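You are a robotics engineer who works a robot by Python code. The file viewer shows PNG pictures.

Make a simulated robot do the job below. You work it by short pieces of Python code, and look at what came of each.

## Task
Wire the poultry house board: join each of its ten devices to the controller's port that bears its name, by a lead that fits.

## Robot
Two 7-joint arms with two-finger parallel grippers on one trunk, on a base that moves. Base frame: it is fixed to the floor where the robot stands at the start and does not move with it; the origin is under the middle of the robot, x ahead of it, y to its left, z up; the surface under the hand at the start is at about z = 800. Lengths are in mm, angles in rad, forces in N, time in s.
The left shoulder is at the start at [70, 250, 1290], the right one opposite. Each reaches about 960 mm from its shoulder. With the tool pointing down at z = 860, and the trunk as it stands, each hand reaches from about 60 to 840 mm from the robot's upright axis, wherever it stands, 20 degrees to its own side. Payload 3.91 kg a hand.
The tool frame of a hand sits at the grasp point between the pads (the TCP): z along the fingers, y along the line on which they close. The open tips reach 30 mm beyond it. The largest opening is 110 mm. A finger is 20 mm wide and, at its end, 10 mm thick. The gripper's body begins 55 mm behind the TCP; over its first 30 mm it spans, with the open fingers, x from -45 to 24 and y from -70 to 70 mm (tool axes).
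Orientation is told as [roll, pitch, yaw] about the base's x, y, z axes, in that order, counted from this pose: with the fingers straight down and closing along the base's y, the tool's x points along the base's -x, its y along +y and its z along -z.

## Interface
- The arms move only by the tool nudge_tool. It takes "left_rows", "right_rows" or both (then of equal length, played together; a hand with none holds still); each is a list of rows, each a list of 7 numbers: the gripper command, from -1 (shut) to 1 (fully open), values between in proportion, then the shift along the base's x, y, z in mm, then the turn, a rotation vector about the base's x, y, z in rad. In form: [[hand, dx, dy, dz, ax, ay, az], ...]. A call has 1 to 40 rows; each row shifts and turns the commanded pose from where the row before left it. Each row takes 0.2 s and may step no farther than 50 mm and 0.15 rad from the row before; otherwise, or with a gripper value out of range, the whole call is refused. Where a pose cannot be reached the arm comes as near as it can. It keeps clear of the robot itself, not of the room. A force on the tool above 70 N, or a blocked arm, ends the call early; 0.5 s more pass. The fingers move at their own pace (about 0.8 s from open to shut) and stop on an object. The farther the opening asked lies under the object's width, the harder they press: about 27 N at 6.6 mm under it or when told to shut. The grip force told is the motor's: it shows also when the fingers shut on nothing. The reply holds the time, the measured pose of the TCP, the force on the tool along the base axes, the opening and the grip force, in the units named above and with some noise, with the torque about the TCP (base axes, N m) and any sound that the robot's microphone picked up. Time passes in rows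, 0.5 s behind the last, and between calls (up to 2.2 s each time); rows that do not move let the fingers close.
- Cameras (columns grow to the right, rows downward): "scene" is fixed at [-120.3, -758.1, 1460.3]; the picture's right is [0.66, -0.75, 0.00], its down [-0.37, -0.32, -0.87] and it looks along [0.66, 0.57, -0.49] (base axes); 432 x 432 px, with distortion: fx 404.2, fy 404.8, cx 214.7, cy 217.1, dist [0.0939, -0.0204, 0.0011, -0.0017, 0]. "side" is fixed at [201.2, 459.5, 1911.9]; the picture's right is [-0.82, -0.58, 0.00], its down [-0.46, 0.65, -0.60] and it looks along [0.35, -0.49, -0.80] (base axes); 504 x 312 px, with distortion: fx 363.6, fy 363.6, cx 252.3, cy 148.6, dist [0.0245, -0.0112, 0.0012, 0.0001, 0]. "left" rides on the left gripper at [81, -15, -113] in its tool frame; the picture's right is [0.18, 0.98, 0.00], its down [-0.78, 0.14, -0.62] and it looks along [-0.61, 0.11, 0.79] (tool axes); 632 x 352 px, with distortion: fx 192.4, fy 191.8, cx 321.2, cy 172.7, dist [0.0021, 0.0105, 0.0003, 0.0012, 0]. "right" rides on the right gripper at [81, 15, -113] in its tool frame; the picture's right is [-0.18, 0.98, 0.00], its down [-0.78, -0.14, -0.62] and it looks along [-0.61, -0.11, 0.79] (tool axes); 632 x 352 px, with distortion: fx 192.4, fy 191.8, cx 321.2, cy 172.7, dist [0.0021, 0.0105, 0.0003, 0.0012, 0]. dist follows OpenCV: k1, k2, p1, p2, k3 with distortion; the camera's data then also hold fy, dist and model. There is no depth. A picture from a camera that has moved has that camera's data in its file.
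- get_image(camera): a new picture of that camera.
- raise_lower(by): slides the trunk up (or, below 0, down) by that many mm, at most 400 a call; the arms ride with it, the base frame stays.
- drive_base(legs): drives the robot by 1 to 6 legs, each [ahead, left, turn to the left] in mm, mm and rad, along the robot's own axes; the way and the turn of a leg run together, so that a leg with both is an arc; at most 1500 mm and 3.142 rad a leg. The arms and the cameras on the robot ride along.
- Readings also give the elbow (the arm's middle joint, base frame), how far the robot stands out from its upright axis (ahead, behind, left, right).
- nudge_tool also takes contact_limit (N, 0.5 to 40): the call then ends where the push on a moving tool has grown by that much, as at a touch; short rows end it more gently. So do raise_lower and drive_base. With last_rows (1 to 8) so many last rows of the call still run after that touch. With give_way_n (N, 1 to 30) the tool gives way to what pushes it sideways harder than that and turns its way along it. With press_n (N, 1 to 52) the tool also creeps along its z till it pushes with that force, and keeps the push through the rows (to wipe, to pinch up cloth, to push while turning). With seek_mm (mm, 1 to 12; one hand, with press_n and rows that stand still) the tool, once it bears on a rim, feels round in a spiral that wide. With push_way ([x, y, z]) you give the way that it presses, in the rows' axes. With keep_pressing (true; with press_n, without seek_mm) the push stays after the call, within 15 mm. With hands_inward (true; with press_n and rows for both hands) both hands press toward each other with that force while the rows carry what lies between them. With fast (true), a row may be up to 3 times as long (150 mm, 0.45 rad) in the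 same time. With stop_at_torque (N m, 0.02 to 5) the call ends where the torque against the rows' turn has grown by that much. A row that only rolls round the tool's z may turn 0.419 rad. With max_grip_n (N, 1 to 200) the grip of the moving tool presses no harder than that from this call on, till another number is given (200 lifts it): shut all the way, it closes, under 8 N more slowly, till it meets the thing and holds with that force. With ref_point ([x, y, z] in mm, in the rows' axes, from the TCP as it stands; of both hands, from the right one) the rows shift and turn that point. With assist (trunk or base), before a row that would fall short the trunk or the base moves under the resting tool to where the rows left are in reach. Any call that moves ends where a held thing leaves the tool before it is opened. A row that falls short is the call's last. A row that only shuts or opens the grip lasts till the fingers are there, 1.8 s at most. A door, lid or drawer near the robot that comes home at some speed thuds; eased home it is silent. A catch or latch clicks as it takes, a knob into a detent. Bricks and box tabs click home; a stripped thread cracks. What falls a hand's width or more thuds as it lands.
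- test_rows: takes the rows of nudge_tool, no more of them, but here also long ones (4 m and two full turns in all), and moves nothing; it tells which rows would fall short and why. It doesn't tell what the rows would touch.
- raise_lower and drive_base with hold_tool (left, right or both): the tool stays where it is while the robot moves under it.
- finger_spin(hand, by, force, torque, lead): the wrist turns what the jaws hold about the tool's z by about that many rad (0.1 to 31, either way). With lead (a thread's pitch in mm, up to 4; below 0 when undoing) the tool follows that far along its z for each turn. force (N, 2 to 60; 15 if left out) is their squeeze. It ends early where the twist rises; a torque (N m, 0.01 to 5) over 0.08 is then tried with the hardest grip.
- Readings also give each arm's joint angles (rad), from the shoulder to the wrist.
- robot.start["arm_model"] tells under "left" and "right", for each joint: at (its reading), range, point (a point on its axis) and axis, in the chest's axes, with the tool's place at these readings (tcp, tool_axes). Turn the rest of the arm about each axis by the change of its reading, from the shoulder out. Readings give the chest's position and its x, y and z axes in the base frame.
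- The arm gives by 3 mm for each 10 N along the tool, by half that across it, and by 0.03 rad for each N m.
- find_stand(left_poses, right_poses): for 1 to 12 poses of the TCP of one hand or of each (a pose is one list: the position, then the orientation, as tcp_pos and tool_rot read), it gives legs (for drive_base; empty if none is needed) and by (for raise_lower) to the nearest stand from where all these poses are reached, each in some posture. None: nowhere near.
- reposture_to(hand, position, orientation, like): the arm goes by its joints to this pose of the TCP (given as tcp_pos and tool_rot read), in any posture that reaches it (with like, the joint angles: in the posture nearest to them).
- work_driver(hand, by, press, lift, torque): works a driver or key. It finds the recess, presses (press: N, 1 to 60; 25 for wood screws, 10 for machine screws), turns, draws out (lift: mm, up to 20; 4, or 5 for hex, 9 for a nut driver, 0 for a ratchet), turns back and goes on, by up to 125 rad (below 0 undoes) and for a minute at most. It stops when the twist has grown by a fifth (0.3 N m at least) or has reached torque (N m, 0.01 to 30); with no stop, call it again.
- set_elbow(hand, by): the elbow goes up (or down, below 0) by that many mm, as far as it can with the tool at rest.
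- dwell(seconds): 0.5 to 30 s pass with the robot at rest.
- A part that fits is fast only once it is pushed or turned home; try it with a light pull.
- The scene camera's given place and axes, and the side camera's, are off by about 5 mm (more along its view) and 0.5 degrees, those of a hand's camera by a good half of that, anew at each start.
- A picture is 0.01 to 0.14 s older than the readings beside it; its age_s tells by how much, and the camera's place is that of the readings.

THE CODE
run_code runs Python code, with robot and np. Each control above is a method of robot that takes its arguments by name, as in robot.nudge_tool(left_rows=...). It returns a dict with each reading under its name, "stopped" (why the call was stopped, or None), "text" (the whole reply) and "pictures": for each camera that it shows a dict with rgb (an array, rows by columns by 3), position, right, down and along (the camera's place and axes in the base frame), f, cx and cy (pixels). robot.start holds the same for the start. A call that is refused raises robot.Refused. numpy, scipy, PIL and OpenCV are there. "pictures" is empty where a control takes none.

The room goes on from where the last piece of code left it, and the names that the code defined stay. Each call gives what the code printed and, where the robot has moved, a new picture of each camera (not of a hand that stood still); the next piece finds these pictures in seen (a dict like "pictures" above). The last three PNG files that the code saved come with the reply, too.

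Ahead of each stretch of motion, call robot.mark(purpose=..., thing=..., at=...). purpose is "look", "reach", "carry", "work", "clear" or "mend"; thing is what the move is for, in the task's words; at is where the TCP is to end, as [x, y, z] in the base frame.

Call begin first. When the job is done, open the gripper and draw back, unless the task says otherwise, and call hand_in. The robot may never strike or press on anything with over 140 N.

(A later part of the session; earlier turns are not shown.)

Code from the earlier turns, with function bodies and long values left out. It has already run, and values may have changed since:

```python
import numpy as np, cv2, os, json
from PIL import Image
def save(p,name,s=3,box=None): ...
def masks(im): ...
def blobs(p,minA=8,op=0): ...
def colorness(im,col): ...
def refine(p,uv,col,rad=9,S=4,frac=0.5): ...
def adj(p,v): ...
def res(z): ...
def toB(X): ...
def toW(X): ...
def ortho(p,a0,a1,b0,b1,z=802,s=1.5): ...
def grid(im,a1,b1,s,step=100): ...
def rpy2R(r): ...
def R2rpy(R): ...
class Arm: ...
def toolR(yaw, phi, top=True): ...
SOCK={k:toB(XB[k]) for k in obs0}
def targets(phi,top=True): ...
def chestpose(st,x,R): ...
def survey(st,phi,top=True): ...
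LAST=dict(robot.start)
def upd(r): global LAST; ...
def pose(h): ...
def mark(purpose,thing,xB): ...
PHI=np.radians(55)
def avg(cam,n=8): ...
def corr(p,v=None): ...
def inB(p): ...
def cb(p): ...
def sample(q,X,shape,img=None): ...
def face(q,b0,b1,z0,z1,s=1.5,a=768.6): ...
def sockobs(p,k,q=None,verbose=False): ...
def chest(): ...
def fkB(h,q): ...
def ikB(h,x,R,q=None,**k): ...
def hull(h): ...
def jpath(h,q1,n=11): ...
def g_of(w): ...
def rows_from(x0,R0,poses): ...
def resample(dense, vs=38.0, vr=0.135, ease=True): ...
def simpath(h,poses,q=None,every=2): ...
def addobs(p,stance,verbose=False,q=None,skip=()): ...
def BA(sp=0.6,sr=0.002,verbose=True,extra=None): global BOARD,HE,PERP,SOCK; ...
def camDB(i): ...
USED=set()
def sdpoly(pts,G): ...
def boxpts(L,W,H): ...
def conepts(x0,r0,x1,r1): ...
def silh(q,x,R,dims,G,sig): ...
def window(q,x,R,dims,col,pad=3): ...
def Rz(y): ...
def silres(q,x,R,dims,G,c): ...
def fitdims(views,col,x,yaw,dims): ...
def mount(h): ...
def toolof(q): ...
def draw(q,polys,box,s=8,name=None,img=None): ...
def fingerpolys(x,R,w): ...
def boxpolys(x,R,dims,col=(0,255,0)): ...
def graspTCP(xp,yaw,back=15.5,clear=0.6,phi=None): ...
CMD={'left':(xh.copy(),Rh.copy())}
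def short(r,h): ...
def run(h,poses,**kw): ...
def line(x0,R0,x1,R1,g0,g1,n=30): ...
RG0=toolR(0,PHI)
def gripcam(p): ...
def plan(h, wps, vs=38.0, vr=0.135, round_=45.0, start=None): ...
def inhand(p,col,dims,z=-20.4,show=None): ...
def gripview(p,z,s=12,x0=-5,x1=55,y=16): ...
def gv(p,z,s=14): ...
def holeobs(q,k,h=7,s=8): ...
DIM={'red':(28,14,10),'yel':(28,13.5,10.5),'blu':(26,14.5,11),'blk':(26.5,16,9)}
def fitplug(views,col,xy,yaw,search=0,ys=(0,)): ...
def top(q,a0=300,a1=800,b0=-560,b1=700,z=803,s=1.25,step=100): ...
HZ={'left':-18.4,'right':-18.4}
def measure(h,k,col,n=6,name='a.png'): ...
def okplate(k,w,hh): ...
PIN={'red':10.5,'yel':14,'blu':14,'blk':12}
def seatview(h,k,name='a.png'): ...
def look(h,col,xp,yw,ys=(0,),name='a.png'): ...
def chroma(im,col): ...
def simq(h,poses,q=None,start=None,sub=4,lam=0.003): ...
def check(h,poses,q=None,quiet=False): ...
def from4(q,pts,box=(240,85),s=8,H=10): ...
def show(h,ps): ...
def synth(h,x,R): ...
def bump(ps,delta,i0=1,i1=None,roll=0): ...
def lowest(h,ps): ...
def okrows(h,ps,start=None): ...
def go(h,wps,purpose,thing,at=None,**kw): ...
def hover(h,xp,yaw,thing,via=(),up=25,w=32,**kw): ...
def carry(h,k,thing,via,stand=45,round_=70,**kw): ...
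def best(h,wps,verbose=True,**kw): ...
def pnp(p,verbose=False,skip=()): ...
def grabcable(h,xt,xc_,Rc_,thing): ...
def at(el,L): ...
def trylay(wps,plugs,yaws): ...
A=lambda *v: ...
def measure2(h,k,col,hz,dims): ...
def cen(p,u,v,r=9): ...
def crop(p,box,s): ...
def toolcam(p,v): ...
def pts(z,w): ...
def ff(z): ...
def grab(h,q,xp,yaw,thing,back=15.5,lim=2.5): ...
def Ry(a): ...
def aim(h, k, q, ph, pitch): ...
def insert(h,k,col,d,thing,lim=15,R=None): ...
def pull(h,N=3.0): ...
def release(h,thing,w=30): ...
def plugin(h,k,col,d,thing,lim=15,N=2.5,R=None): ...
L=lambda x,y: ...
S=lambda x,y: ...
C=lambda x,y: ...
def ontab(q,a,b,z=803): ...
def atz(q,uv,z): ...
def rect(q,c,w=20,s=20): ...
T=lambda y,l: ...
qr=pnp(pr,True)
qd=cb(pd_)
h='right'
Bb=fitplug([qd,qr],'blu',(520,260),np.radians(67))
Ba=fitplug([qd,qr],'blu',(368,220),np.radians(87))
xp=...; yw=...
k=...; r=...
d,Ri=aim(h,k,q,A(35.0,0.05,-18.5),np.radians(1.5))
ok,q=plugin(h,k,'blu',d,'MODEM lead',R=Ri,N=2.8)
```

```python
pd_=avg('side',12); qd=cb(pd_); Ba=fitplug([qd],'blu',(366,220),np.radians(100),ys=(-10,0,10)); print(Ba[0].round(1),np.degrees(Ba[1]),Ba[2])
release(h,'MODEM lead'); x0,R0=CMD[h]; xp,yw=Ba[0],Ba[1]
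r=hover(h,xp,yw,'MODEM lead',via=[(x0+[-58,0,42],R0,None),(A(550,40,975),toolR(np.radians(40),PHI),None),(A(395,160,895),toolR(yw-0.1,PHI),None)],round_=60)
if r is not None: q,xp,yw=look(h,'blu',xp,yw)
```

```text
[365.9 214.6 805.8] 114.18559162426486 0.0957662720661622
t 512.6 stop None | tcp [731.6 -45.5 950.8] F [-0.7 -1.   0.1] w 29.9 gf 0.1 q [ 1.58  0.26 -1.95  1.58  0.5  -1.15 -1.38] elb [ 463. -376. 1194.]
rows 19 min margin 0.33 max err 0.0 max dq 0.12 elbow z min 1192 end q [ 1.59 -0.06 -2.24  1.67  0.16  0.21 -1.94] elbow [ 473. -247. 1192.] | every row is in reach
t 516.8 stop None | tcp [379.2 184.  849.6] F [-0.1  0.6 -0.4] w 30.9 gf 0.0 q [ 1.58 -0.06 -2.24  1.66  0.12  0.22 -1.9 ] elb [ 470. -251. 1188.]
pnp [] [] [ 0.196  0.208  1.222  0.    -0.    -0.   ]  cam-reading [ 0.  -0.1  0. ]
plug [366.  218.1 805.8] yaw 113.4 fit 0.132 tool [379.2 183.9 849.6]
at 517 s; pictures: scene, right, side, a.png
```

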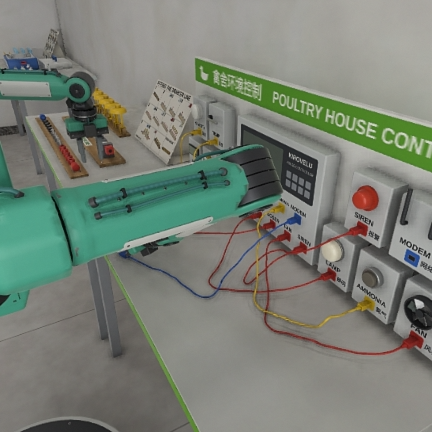

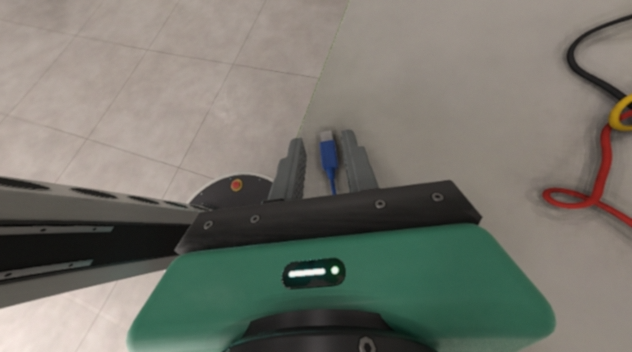

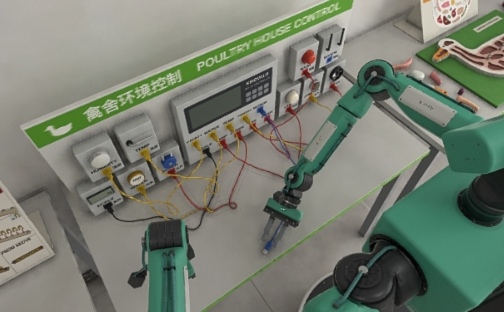

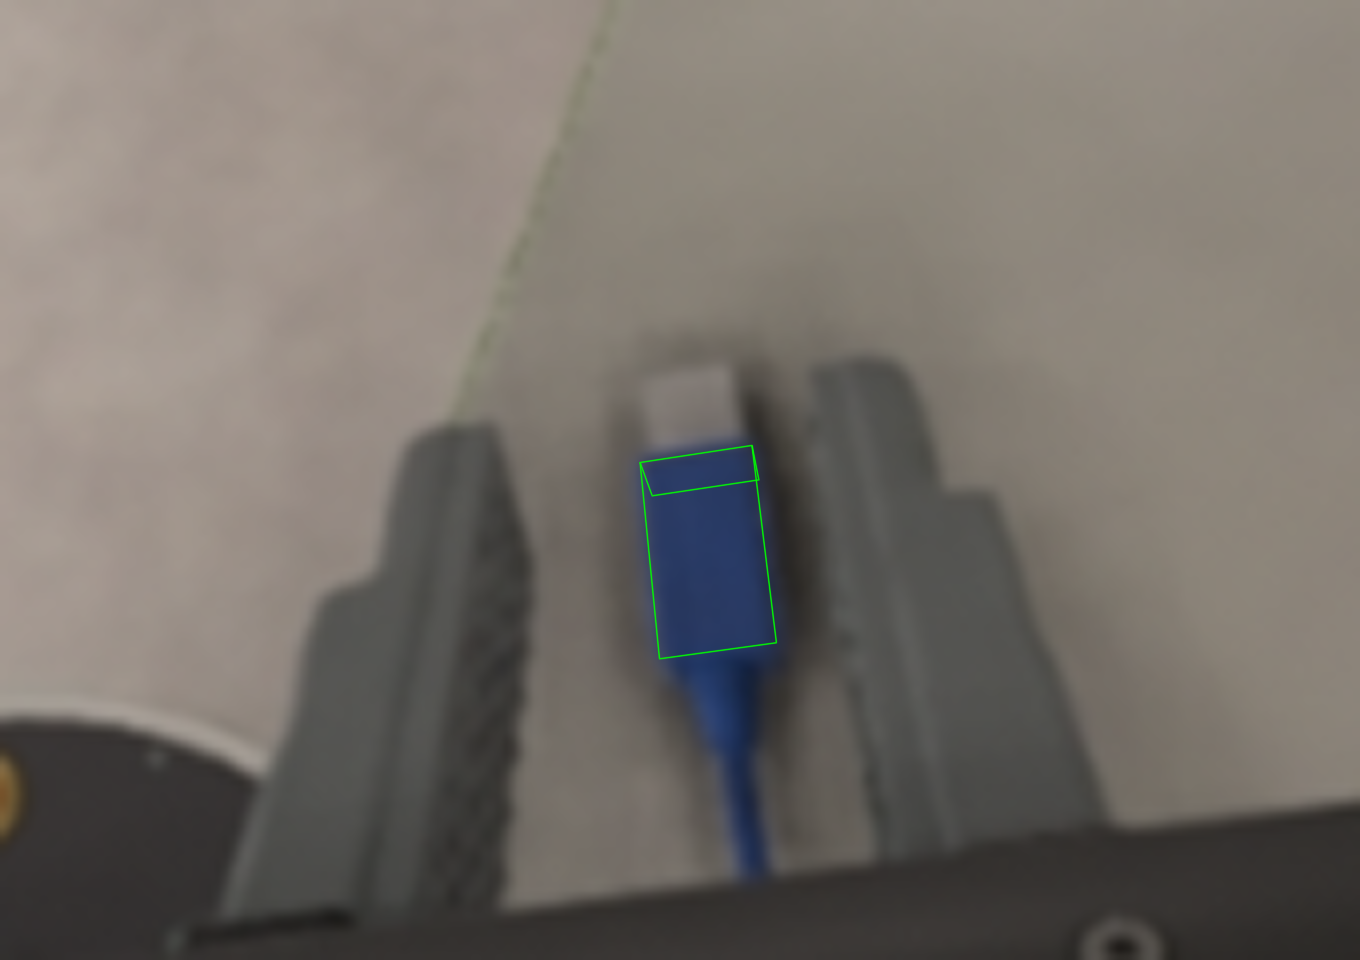

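```python
ok=grab(h,q,xp,yw,'MODEM lead',back=16.0); print(ok,LAST['right_grip_width'])
if ok:
    k='dMOD'; x0,R0=CMD[h]
    via=[(x0+[12,-20,75],R0,None),(A(520,-130,1010),toolR(np.radians(65),PHI),None),(A(630,-365,1035),toolR(np.radians(5),PHI),None)]
    ps=best(h,via+[(SOCK[k]-[34.3+45,0,HZ[h]],RG0,None)],round_=70); check(h,ps); show(h,ps)
```

```text
grab correction [0.7 2.3 0. ] turn 0.7 deg down -25.0
t 518.9 stop stopped in row 7 (right hand): the force on the tool changed by as much as was asked; the commanded pose now lies on the row's line, as far along as the tool got | tcp [380.  185.2 825.6] F [0.3 0.4 0.7] w 30.9 gf 0.1 q [ 1.52 -0.07 -2.24  1.62  0.1   0.21 -1.92] elb [ 471. -250. 1167.]
   >> stopped in row 7 (right hand): the force on the tool changed by as much as was asked; the commanded pose now lies on the row's line, as far along as the tool got
t 519.4 stop None | tcp [380.5 185.3 825.8] F [-0.1  0.7  0.1] w 13.9 gf 27.4 q [ 1.52 -0.07 -2.24  1.62  0.1   0.21 -1.92] elb [ 469. -250. 1166.]
True 13.9
pitch 6 cost 2.45
rows 22 min margin 0.26 max err 0.0 max dq 0.11 elbow z min 1185 end q [ 1.99  0.97 -2.29  1.93  0.57 -0.76 -1.6 ] elbow [ 294. -609. 1288.] | every row is in reach
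[384. 180. 845.] [ 1.56 -0.05 -2.24  1.65  0.11  0.21 -1.9 ] 0.04 0.0 [ 471. -252. 1185.]
[390. 169. 880.] [ 1.64 -0.02 -2.22  1.71  0.12  0.22 -1.87] 0.08 0.0 [ 472. -265. 1218.]
[401. 146. 906.] [ 1.69  0.06 -2.21  1.79  0.14  0.2  -1.87] 0.08 0.0 [ 471. -298. 1235.]
[414. 115. 920.] [ 1.69  0.17 -2.19  1.87  0.15  0.14 -1.87] 0.11 0.0 [ 467. -341. 1238.]
[428.  83. 931.] [ 1.7   0.28 -2.18  1.94  0.15  0.09 -1.87] 0.11 0.0 [ 459. -384. 1240.]
[442.  51. 943.] [ 1.71  0.39 -2.18  2.    0.16  0.04 -1.87] 0.11 0.0 [ 446. -424. 1241.]
[456.  19. 955.] [ 1.72  0.49 -2.17  2.06  0.16  0.   -1.87] 0.1 0.0 [ 430. -461. 1244.]
[470. -13. 967.] [ 1.74  0.58 -2.18  2.1   0.17 -0.03 -1.86] 0.1 0.0 [ 411. -495. 1248.]
[483. -45. 979.] [ 1.77  0.68 -2.19  2.13  0.18 -0.06 -1.85] 0.09 0.0 [ 389. -526. 1253.]
[497. -77. 991.] [ 1.81  0.76 -2.2   2.16  0.19 -0.08 -1.84] 0.08 0.0 [ 366. -552. 1260.]
[ 512. -110. 1001.] [ 1.85  0.84 -2.23  2.18  0.2  -0.1  -1.83] 0.08 0.0 [ 343. -574. 1267.]
[ 526. -141. 1008.] [ 1.89  0.9  -2.26  2.19  0.22 -0.14 -1.82] 0.07 0.0 [ 321. -593. 1271.]
[ 539. -170. 1014.] [ 1.91  0.96 -2.27  2.21  0.24 -0.22 -1.8 ] 0.08 0.0 [ 302. -607. 1270.]
[ 553. -200. 1017.] [ 1.93  1.01 -2.28  2.22  0.27 -0.3  -1.77] 0.08 0.0 [ 285. -619. 1269.]
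[ 566. -229. 1021.] [ 1.95  1.05 -2.29  2.22  0.29 -0.38 -1.75] 0.08 0.0 [ 271. -627. 1268.]
[ 580. -258. 1024.] [ 1.97  1.08 -2.3   2.21  0.33 -0.47 -1.73] 0.08 0.0 [ 260. -633. 1268.]
[ 594. -288. 1027.] [ 2.    1.1  -2.3   2.2   0.37 -0.55 -1.71] 0.08 0.0 [ 253. -637. 1270.]
[ 608. -317. 1030.] [ 2.02  1.11 -2.31  2.17  0.41 -0.63 -1.68] 0.08 0.0 [ 248. -639. 1271.]
[ 622. -346. 1033.] [ 2.03  1.11 -2.31  2.14  0.46 -0.71 -1.65] 0.08 0.0 [ 247. -640. 1274.]
[ 647. -364. 1033.] [ 2.03  1.07 -2.3   2.06  0.51 -0.76 -1.62] 0.07 0.0 [ 261. -631. 1280.]
[ 676. -367. 1031.] [ 2.01  1.   -2.29  1.97  0.56 -0.76 -1.61] 0.09 0.0 [ 284. -615. 1287.]
[ 689. -368. 1030.] [ 1.99  0.97 -2.29  1.93  0.57 -0.76 -1.6 ] 0.04 0.0 [ 294. -609. 1288.]
at 519 s; pictures: scene, right, side
```

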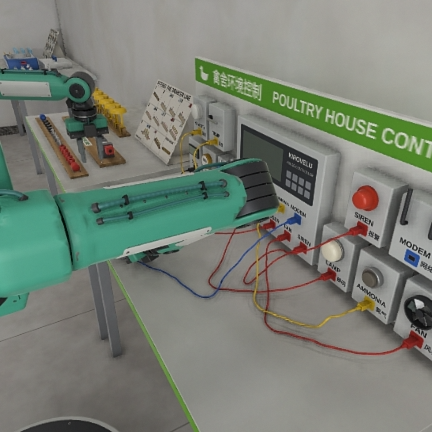

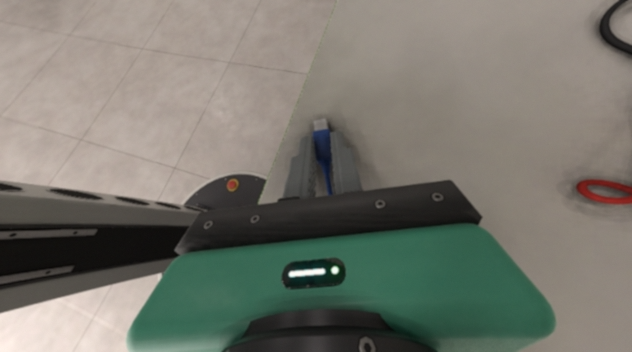

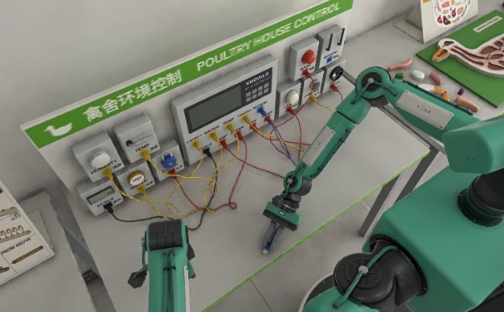

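```python
mark('carry','MODEM lead',ps[-1][0]); r=run(h,ps)
d,q=measure(h,k,'blu'); Image.fromarray(rect(q,SOCK[k])).save('b.png')
```

```text
t 524.7 stop None | tcp [ 690.  -366.6 1030.5] F [ 1.2 -0.9 -0.3] w 13.9 gf 27.7 q [ 1.9   1.01 -2.15  1.94  0.59 -0.8  -1.68] elb [ 284. -622. 1260.]
pnp ['dMOD'] [] [ 0.811  0.162 -0.01   0.    -0.001 -0.001] max px 0.03 cam-reading [-0.1 -2.  -1.3]
in hand [ 35.79   0.21 -18.4 ] w 13.2 | tool [ 690.  -368.6 1029.2] rot err [ 0.005 -0.004  0.002] | to go [42.27  0.66  0.68]
at 525 s; pictures: scene, right, side, a.png, b.png
```

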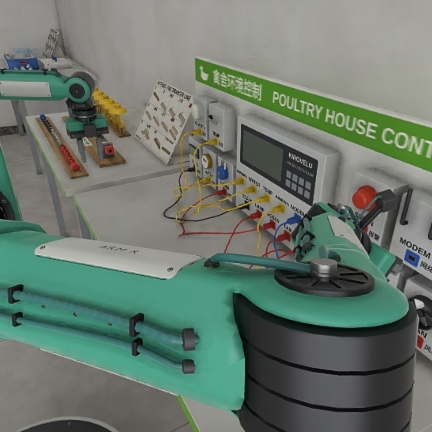

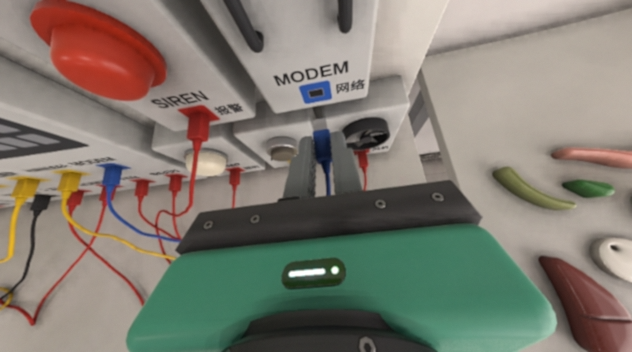

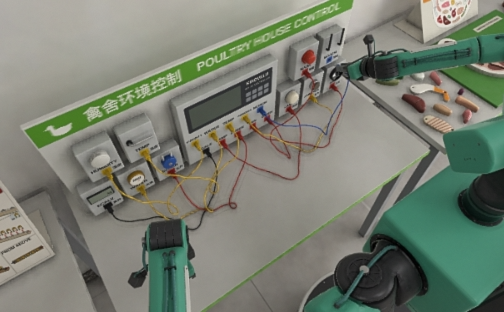

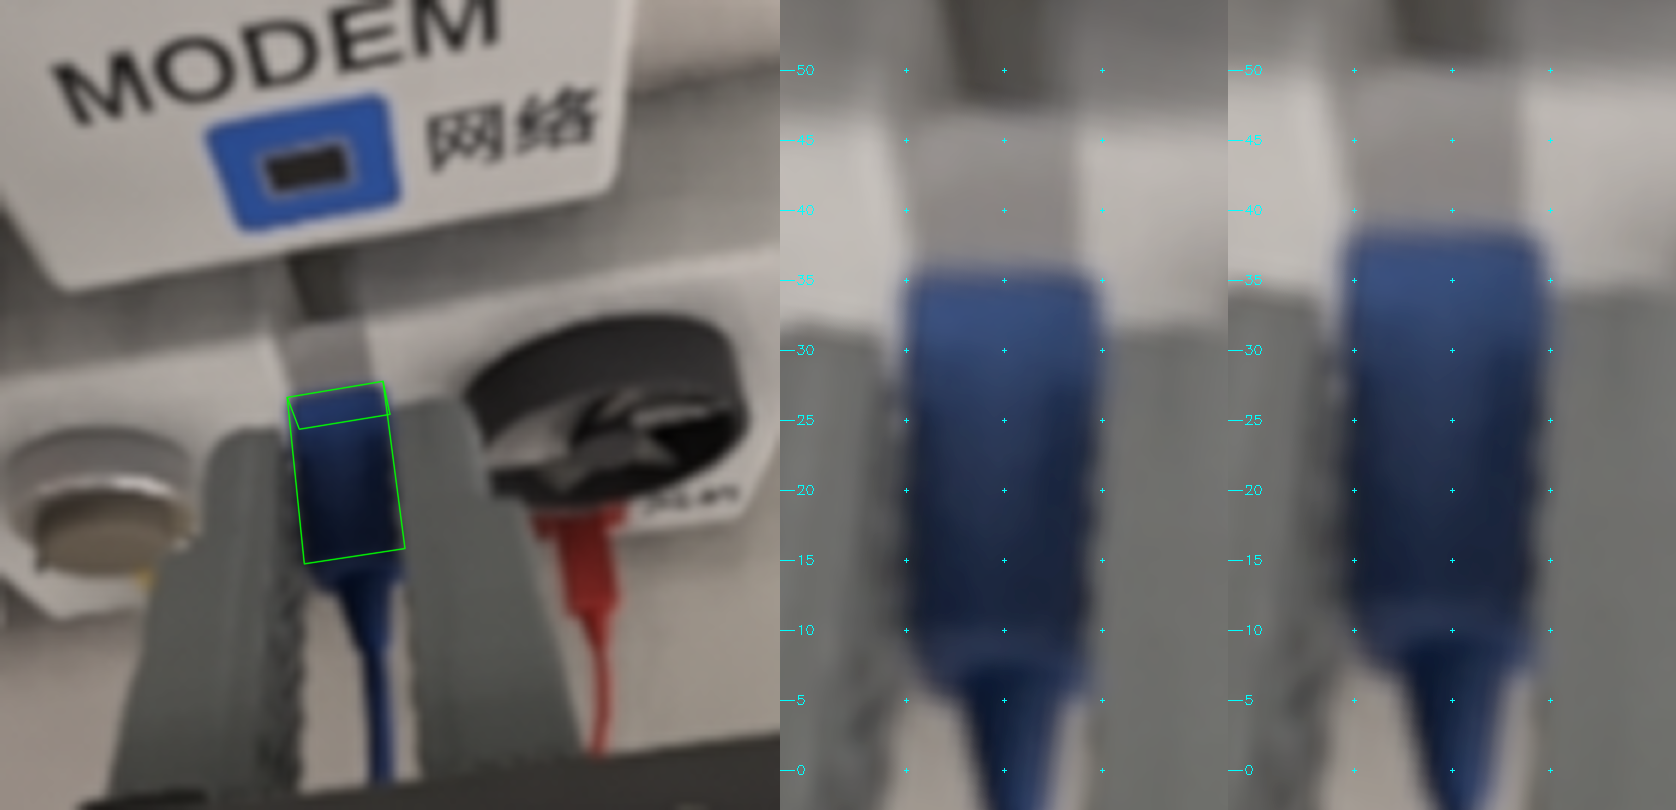

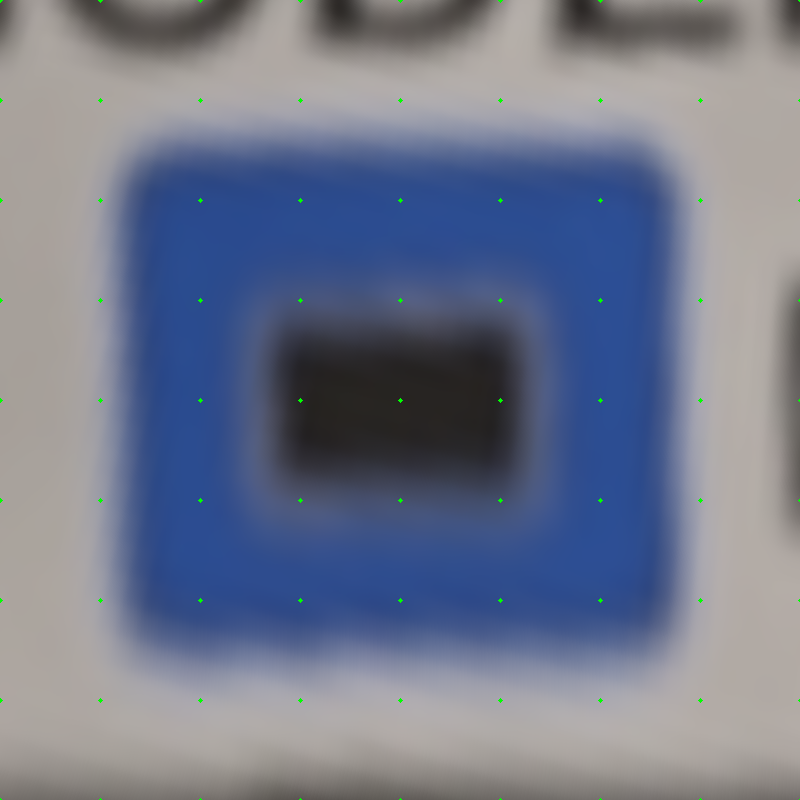

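```python
d,Ri=aim(h,k,q,A(35.8,0.15,-18.5),np.radians(1.5))
ok,q=plugin(h,k,'blu',d,'MODEM lead',R=Ri,N=2.5); print(ok,sorted(USED),len(USED))
```

```text
to go [41.79  0.72 -0.17]
t 527.9 stop stopped in row 11 (right hand): the force on the tool changed by as much as was asked; the commanded pose now lies on the row's line, as far along as the tool got | tcp [ 730.4 -367.2 1029.5] F [-3.8 -0.2  1. ] w 13.8 gf 26.5 q [ 1.87  0.94 -2.13  1.81  0.6  -0.74 -1.69] elb [ 308. -602. 1259.]
   >> heard: snap
   >> stopped in row 11 (right hand): the force on the tool changed by as much as was asked; the commanded pose now lies on the row's line, as far along as the tool got
went 40.4 of 41.8 snap
pnp [] [] [ 0.747  0.098  0.654  0.    -0.    -0.   ]  cam-reading [-0.   0.5 -0.4]
tool [ 730.4 -366.7 1029.1] rel socket [ 37.8  -0.9 -17.3]
t 528.6 stop None | tcp [ 730.2 -367.2 1029.4] F [3.8 0.5 0.4] w 13.8 gf 27.4 q [ 1.87  0.94 -2.12  1.81  0.59 -0.74 -1.69] elb [ 309. -602. 1260.]
   >> left_mean force: [0.08, 0.18, -0.13]
   >> right_mean force: [3.48, -0.77, -0.14]
pull 3.8 N, moved -0.2 of -3.0
True ['cAMM', 'cDOS', 'cFAN', 'cHUM', 'cLAM', 'cMOD', 'cSCA', 'cSIR', 'cTEM', 'cWAT', 'dAMM', 'dDOS', 'dFAN', 'dHUM', 'dLAM', 'dMOD', 'dSCA', 'dSIR', 'dTEM', 'dWAT'] 20
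at 529 s; pictures: scene, right, side, a.png
```

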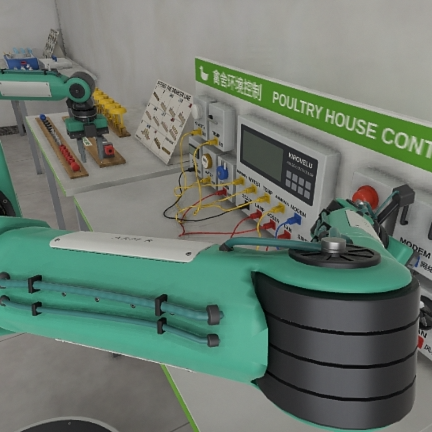

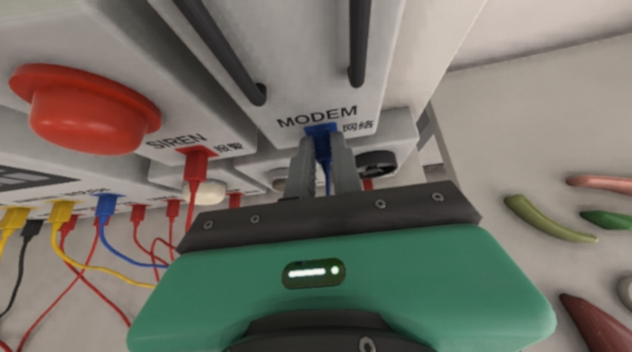

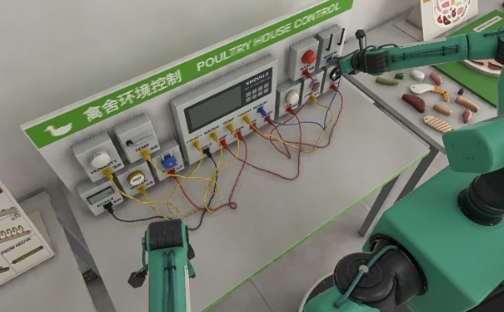

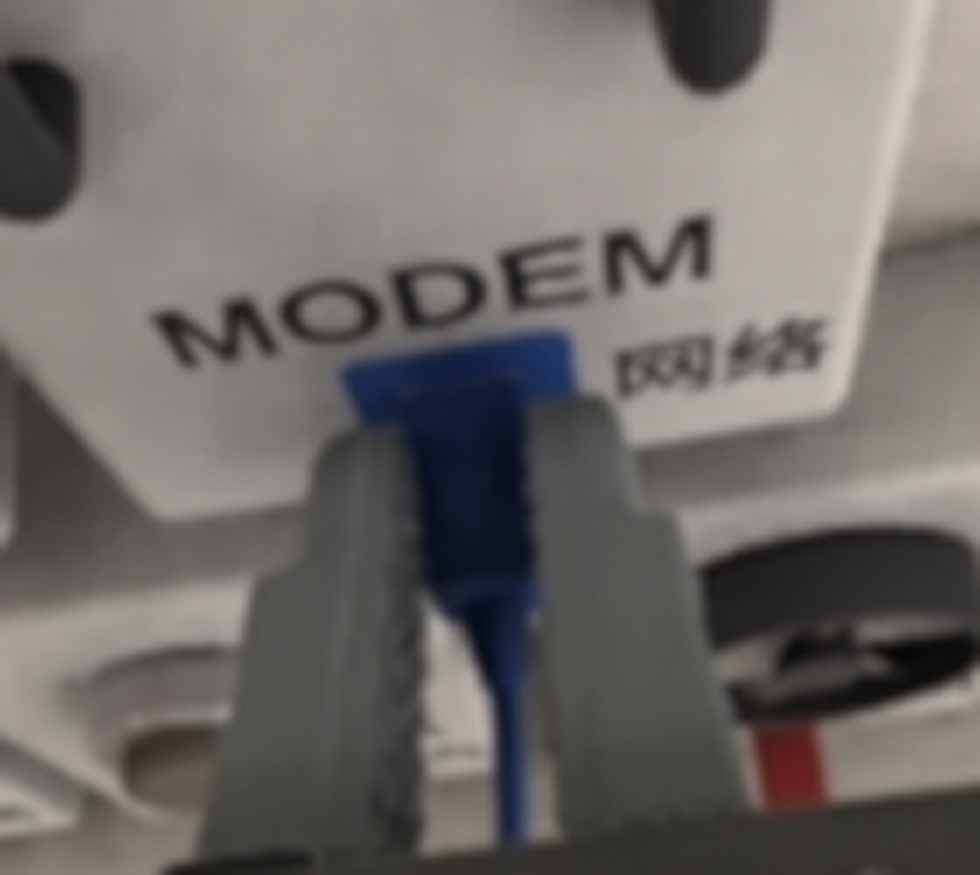

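```python
release(h,'MODEM lead'); x0,R0=CMD[h]
r=go(h,[(x0+[-58,0,42],R0,g_of(32)),(A(560,-330,1100),toolR(np.radians(22),np.radians(58)),1)],'clear','MODEM lead',round_=50)
pr=avg('right',12); save(pr,'a.png',2.6,(0,0,632,260)); pd_=avg('side',16); save(pd_,'b.png',5.5,(65,25,365,250)); pl=avg('left',12); save(pl,'c.png',5,(370,50,632,330))
```

```text
t 529.1 stop None | tcp [ 728.8 -367.7 1031.6] F [0.2 0.5 0. ] w 29.7 gf 0.1 q [ 1.87  0.94 -2.12  1.81  0.59 -0.74 -1.69] elb [ 309. -601. 1257.]
rows 7 min margin 0.22 max err 0.0 max dq 0.11 elbow z min 1253 end q [ 2.15  1.31 -2.2   2.3   0.83 -0.65 -2.14] elbow [ 174. -671. 1253.] | every row is in reach
t 531.5 stop None | tcp [ 561.  -328.9 1099.9] F [ 0.2 -0.7  0.6] w 110.1 gf 0.1 q [ 2.1   1.32 -2.14  2.3   0.84 -0.66 -2.16] elb [ 174. -675. 1244.]
at 532 s; pictures: scene, right, side, a.png, b.png, c.png
```

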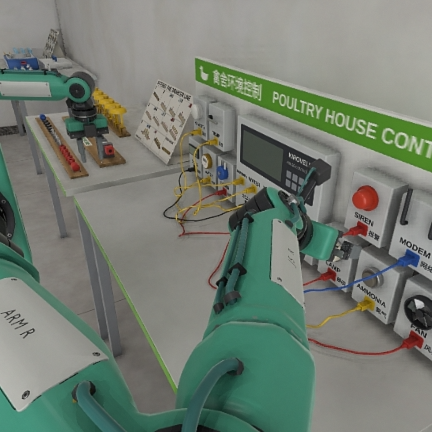

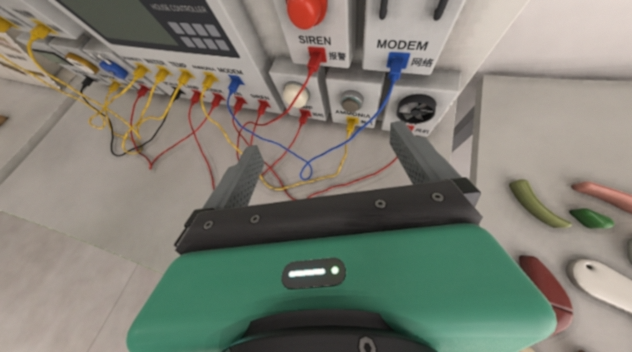

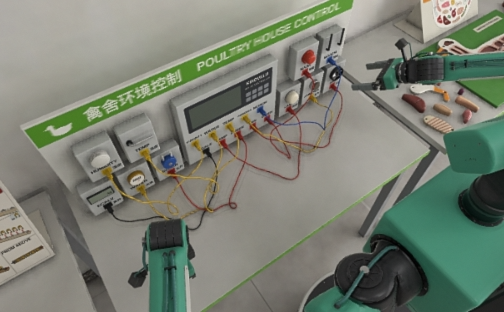

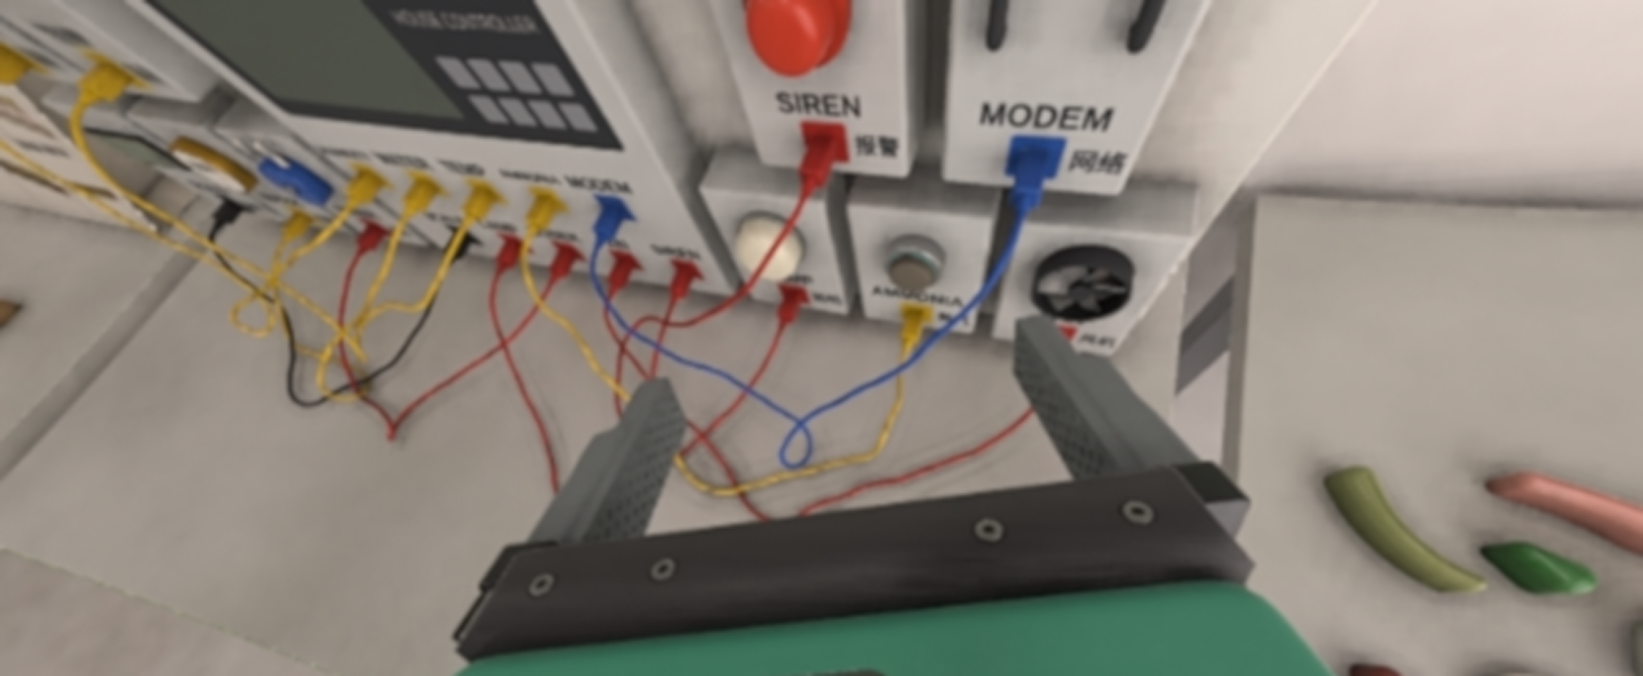

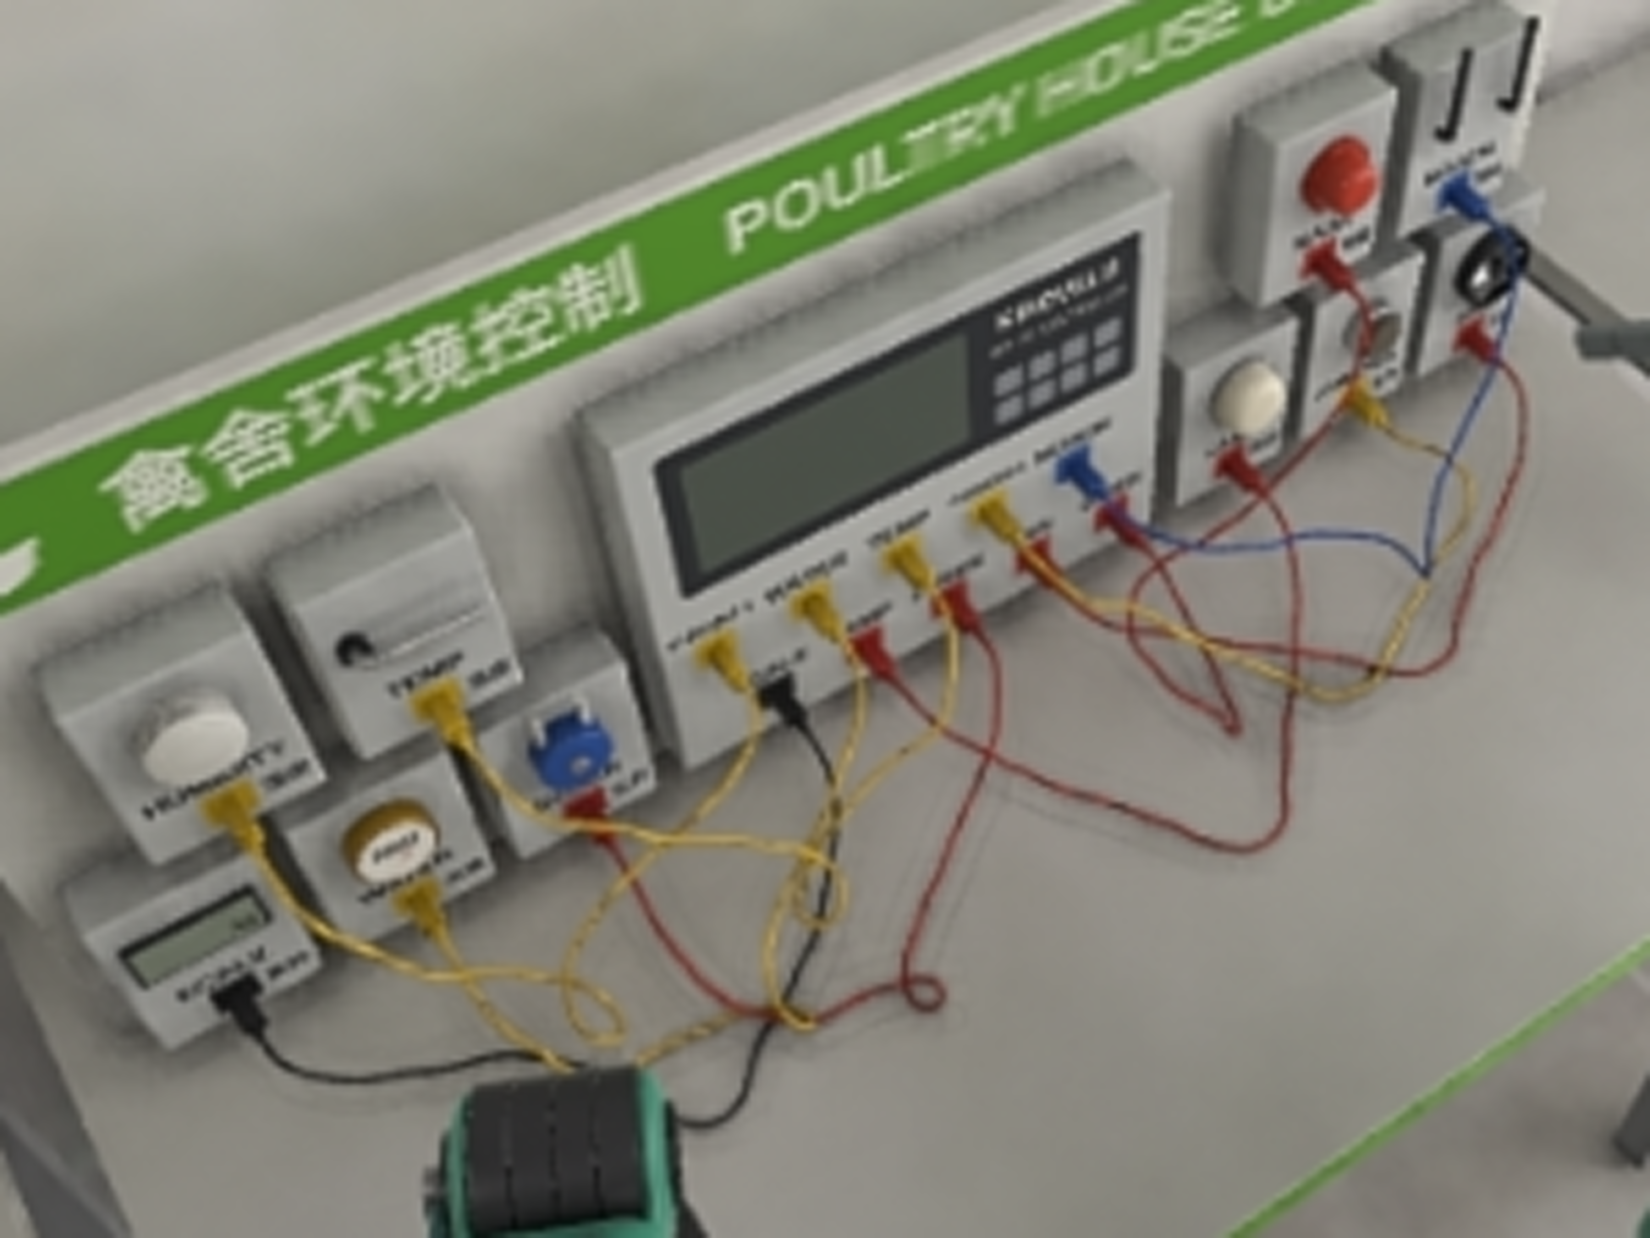

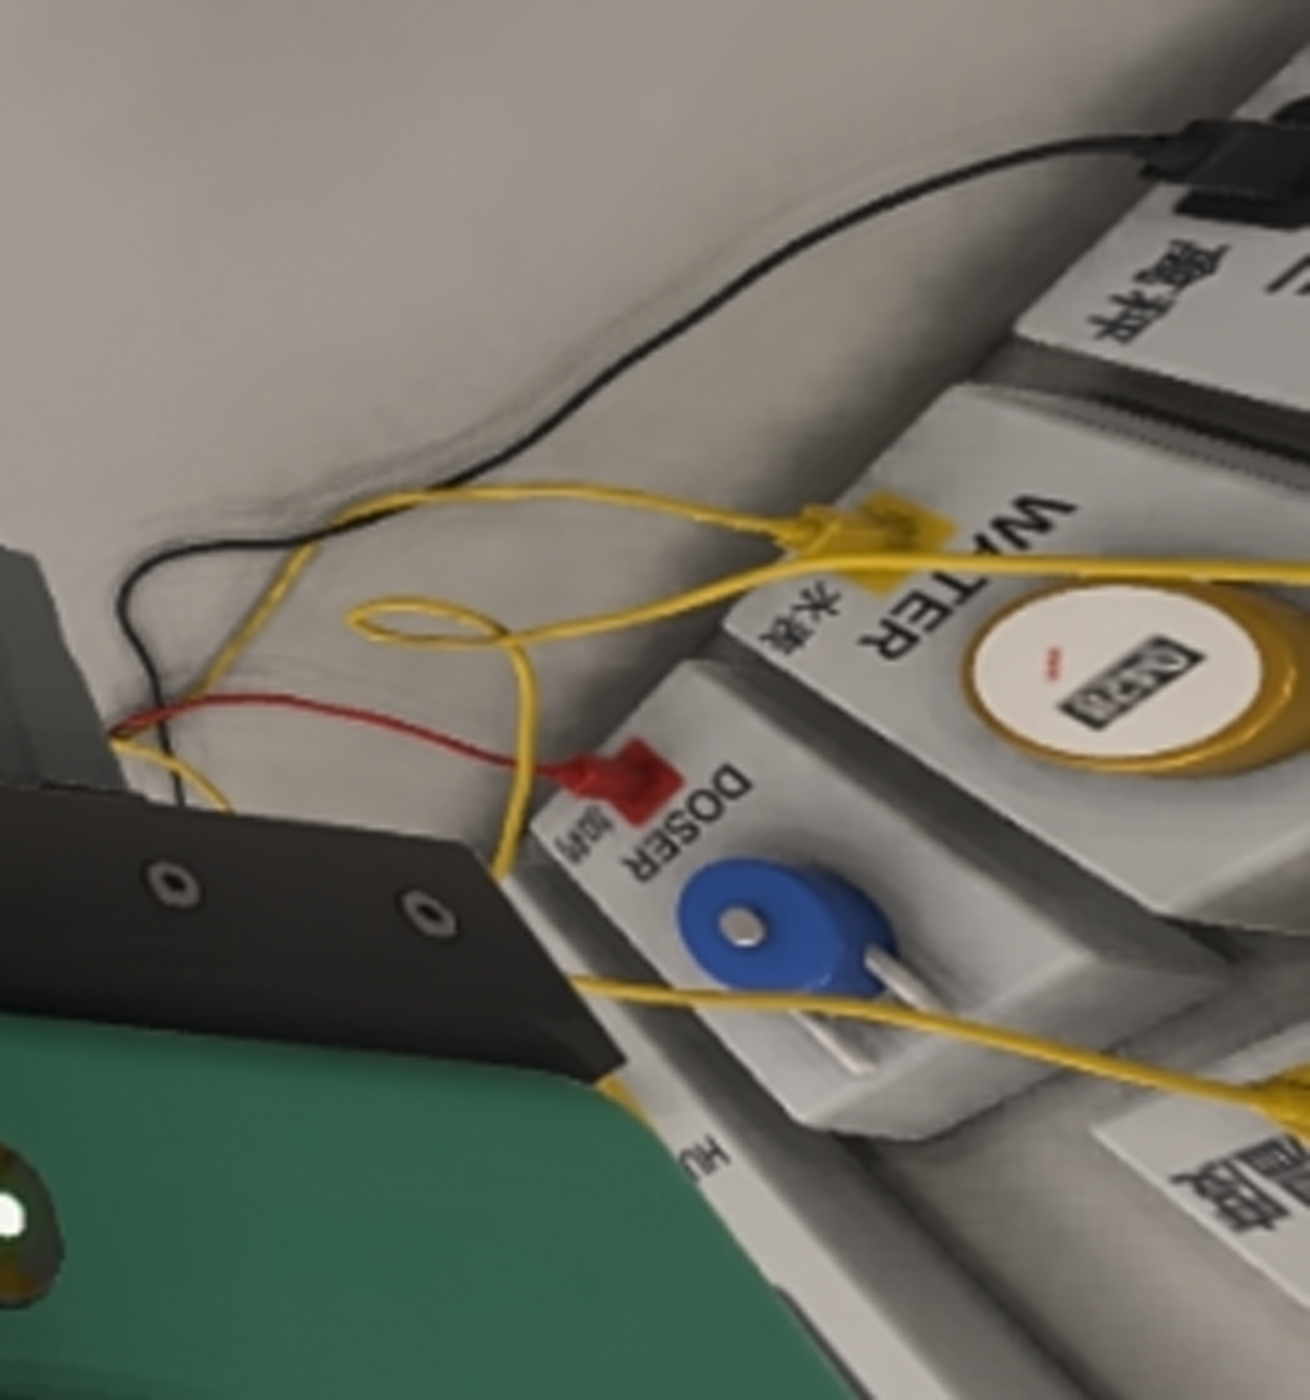

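```python
s0=robot.start['pictures']; a0=s0['side']['rgb']; b0=s0['scene']['rgb']; ps_=avg('scene',6)
up=lambda a,s: cv2.resize(np.array(a),None,fx=s,fy=s,interpolation=cv2.INTER_CUBIC)
Image.fromarray(np.vstack([up(a0,2.2),up(pd_['rgb'],2.2)])).save('a.png'); Image.fromarray(np.hstack([up(b0,2),up(ps_['rgb'],2)])).save('b.png')
print(LAST['left_grip_width'],LAST['right_grip_width'],np.round(LAST['left_force'],1),np.round(LAST['right_force'],1))
```

```text
40.1 110.1 [-0.2  0.6 -0.4] [ 0.  -0.7  0.6]
at 532 s; pictures: a.png, b.png
```

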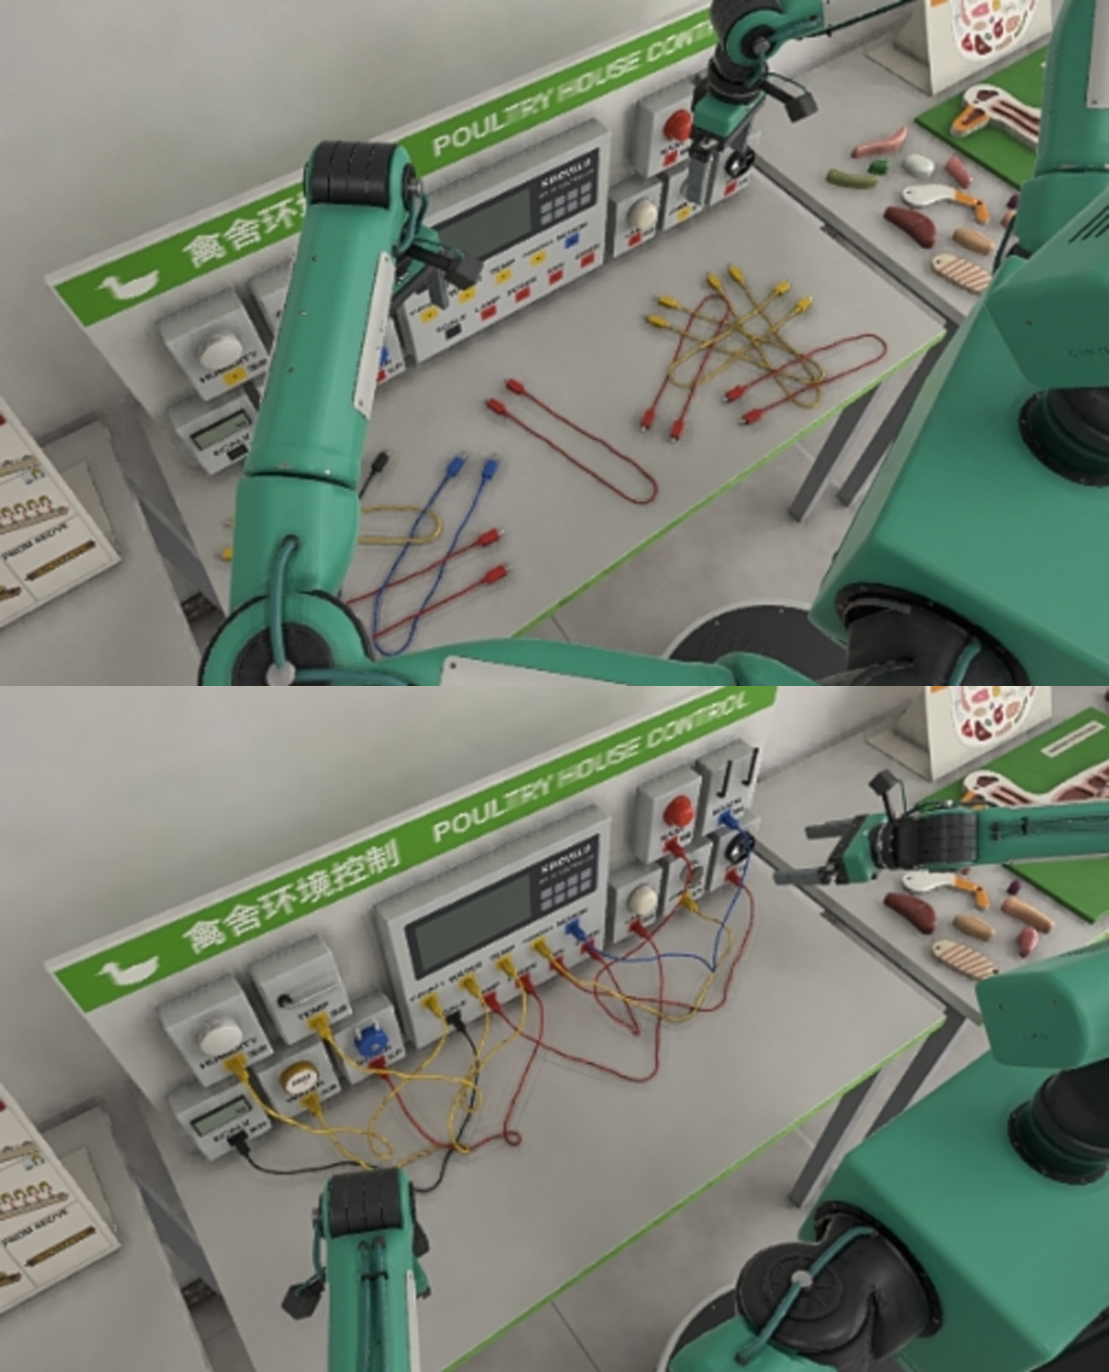

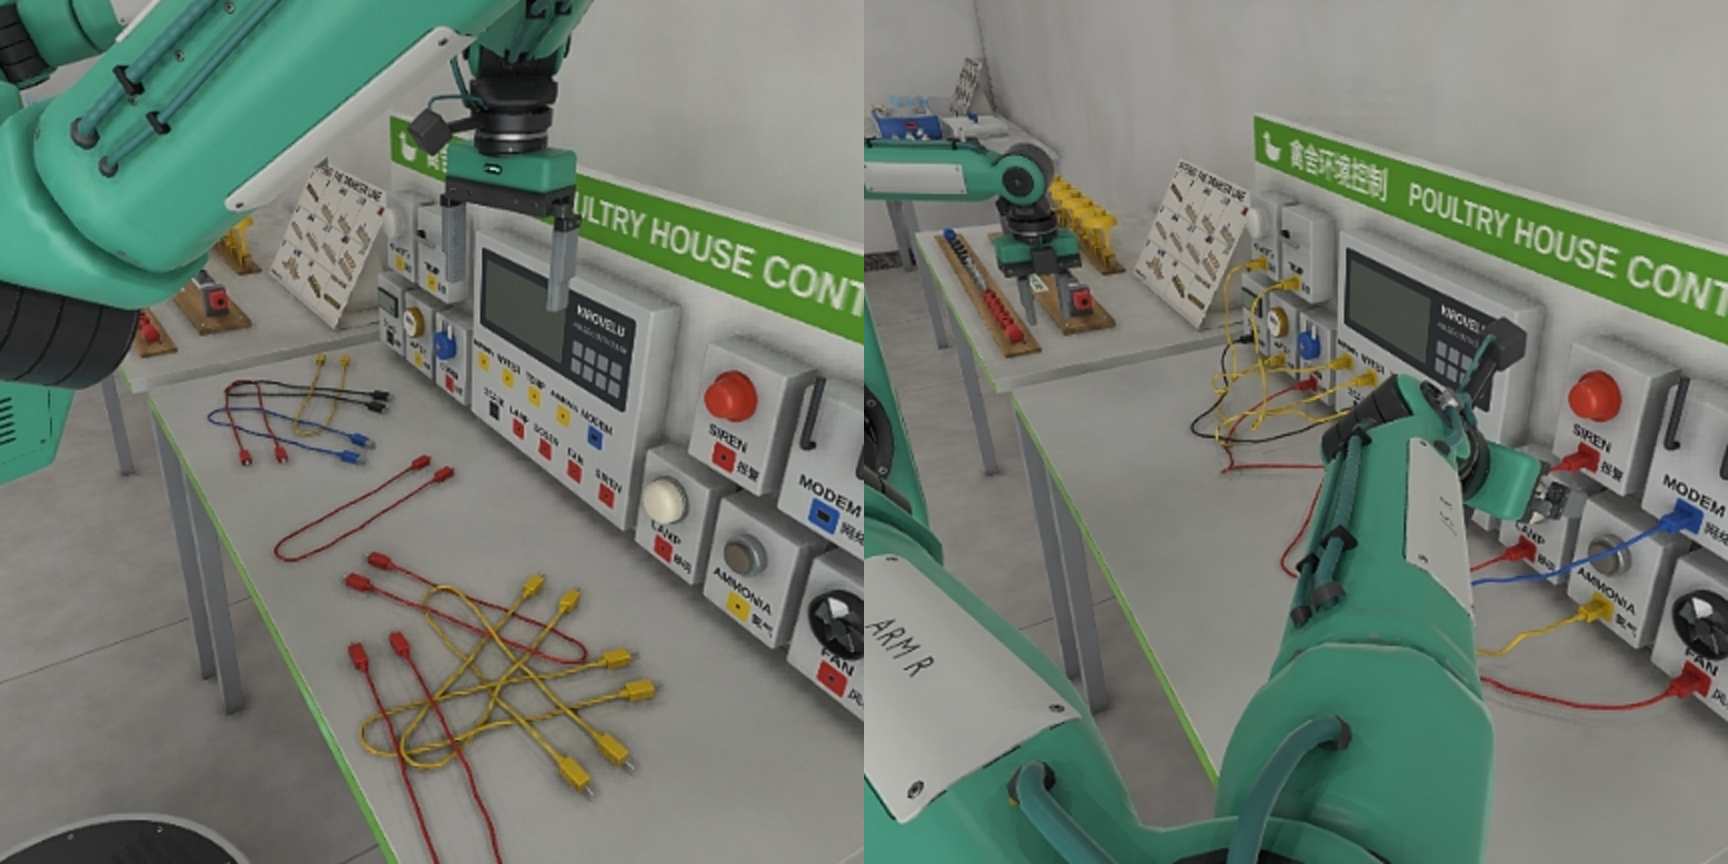

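Request:
hand_in()

```text
Handed in.
```

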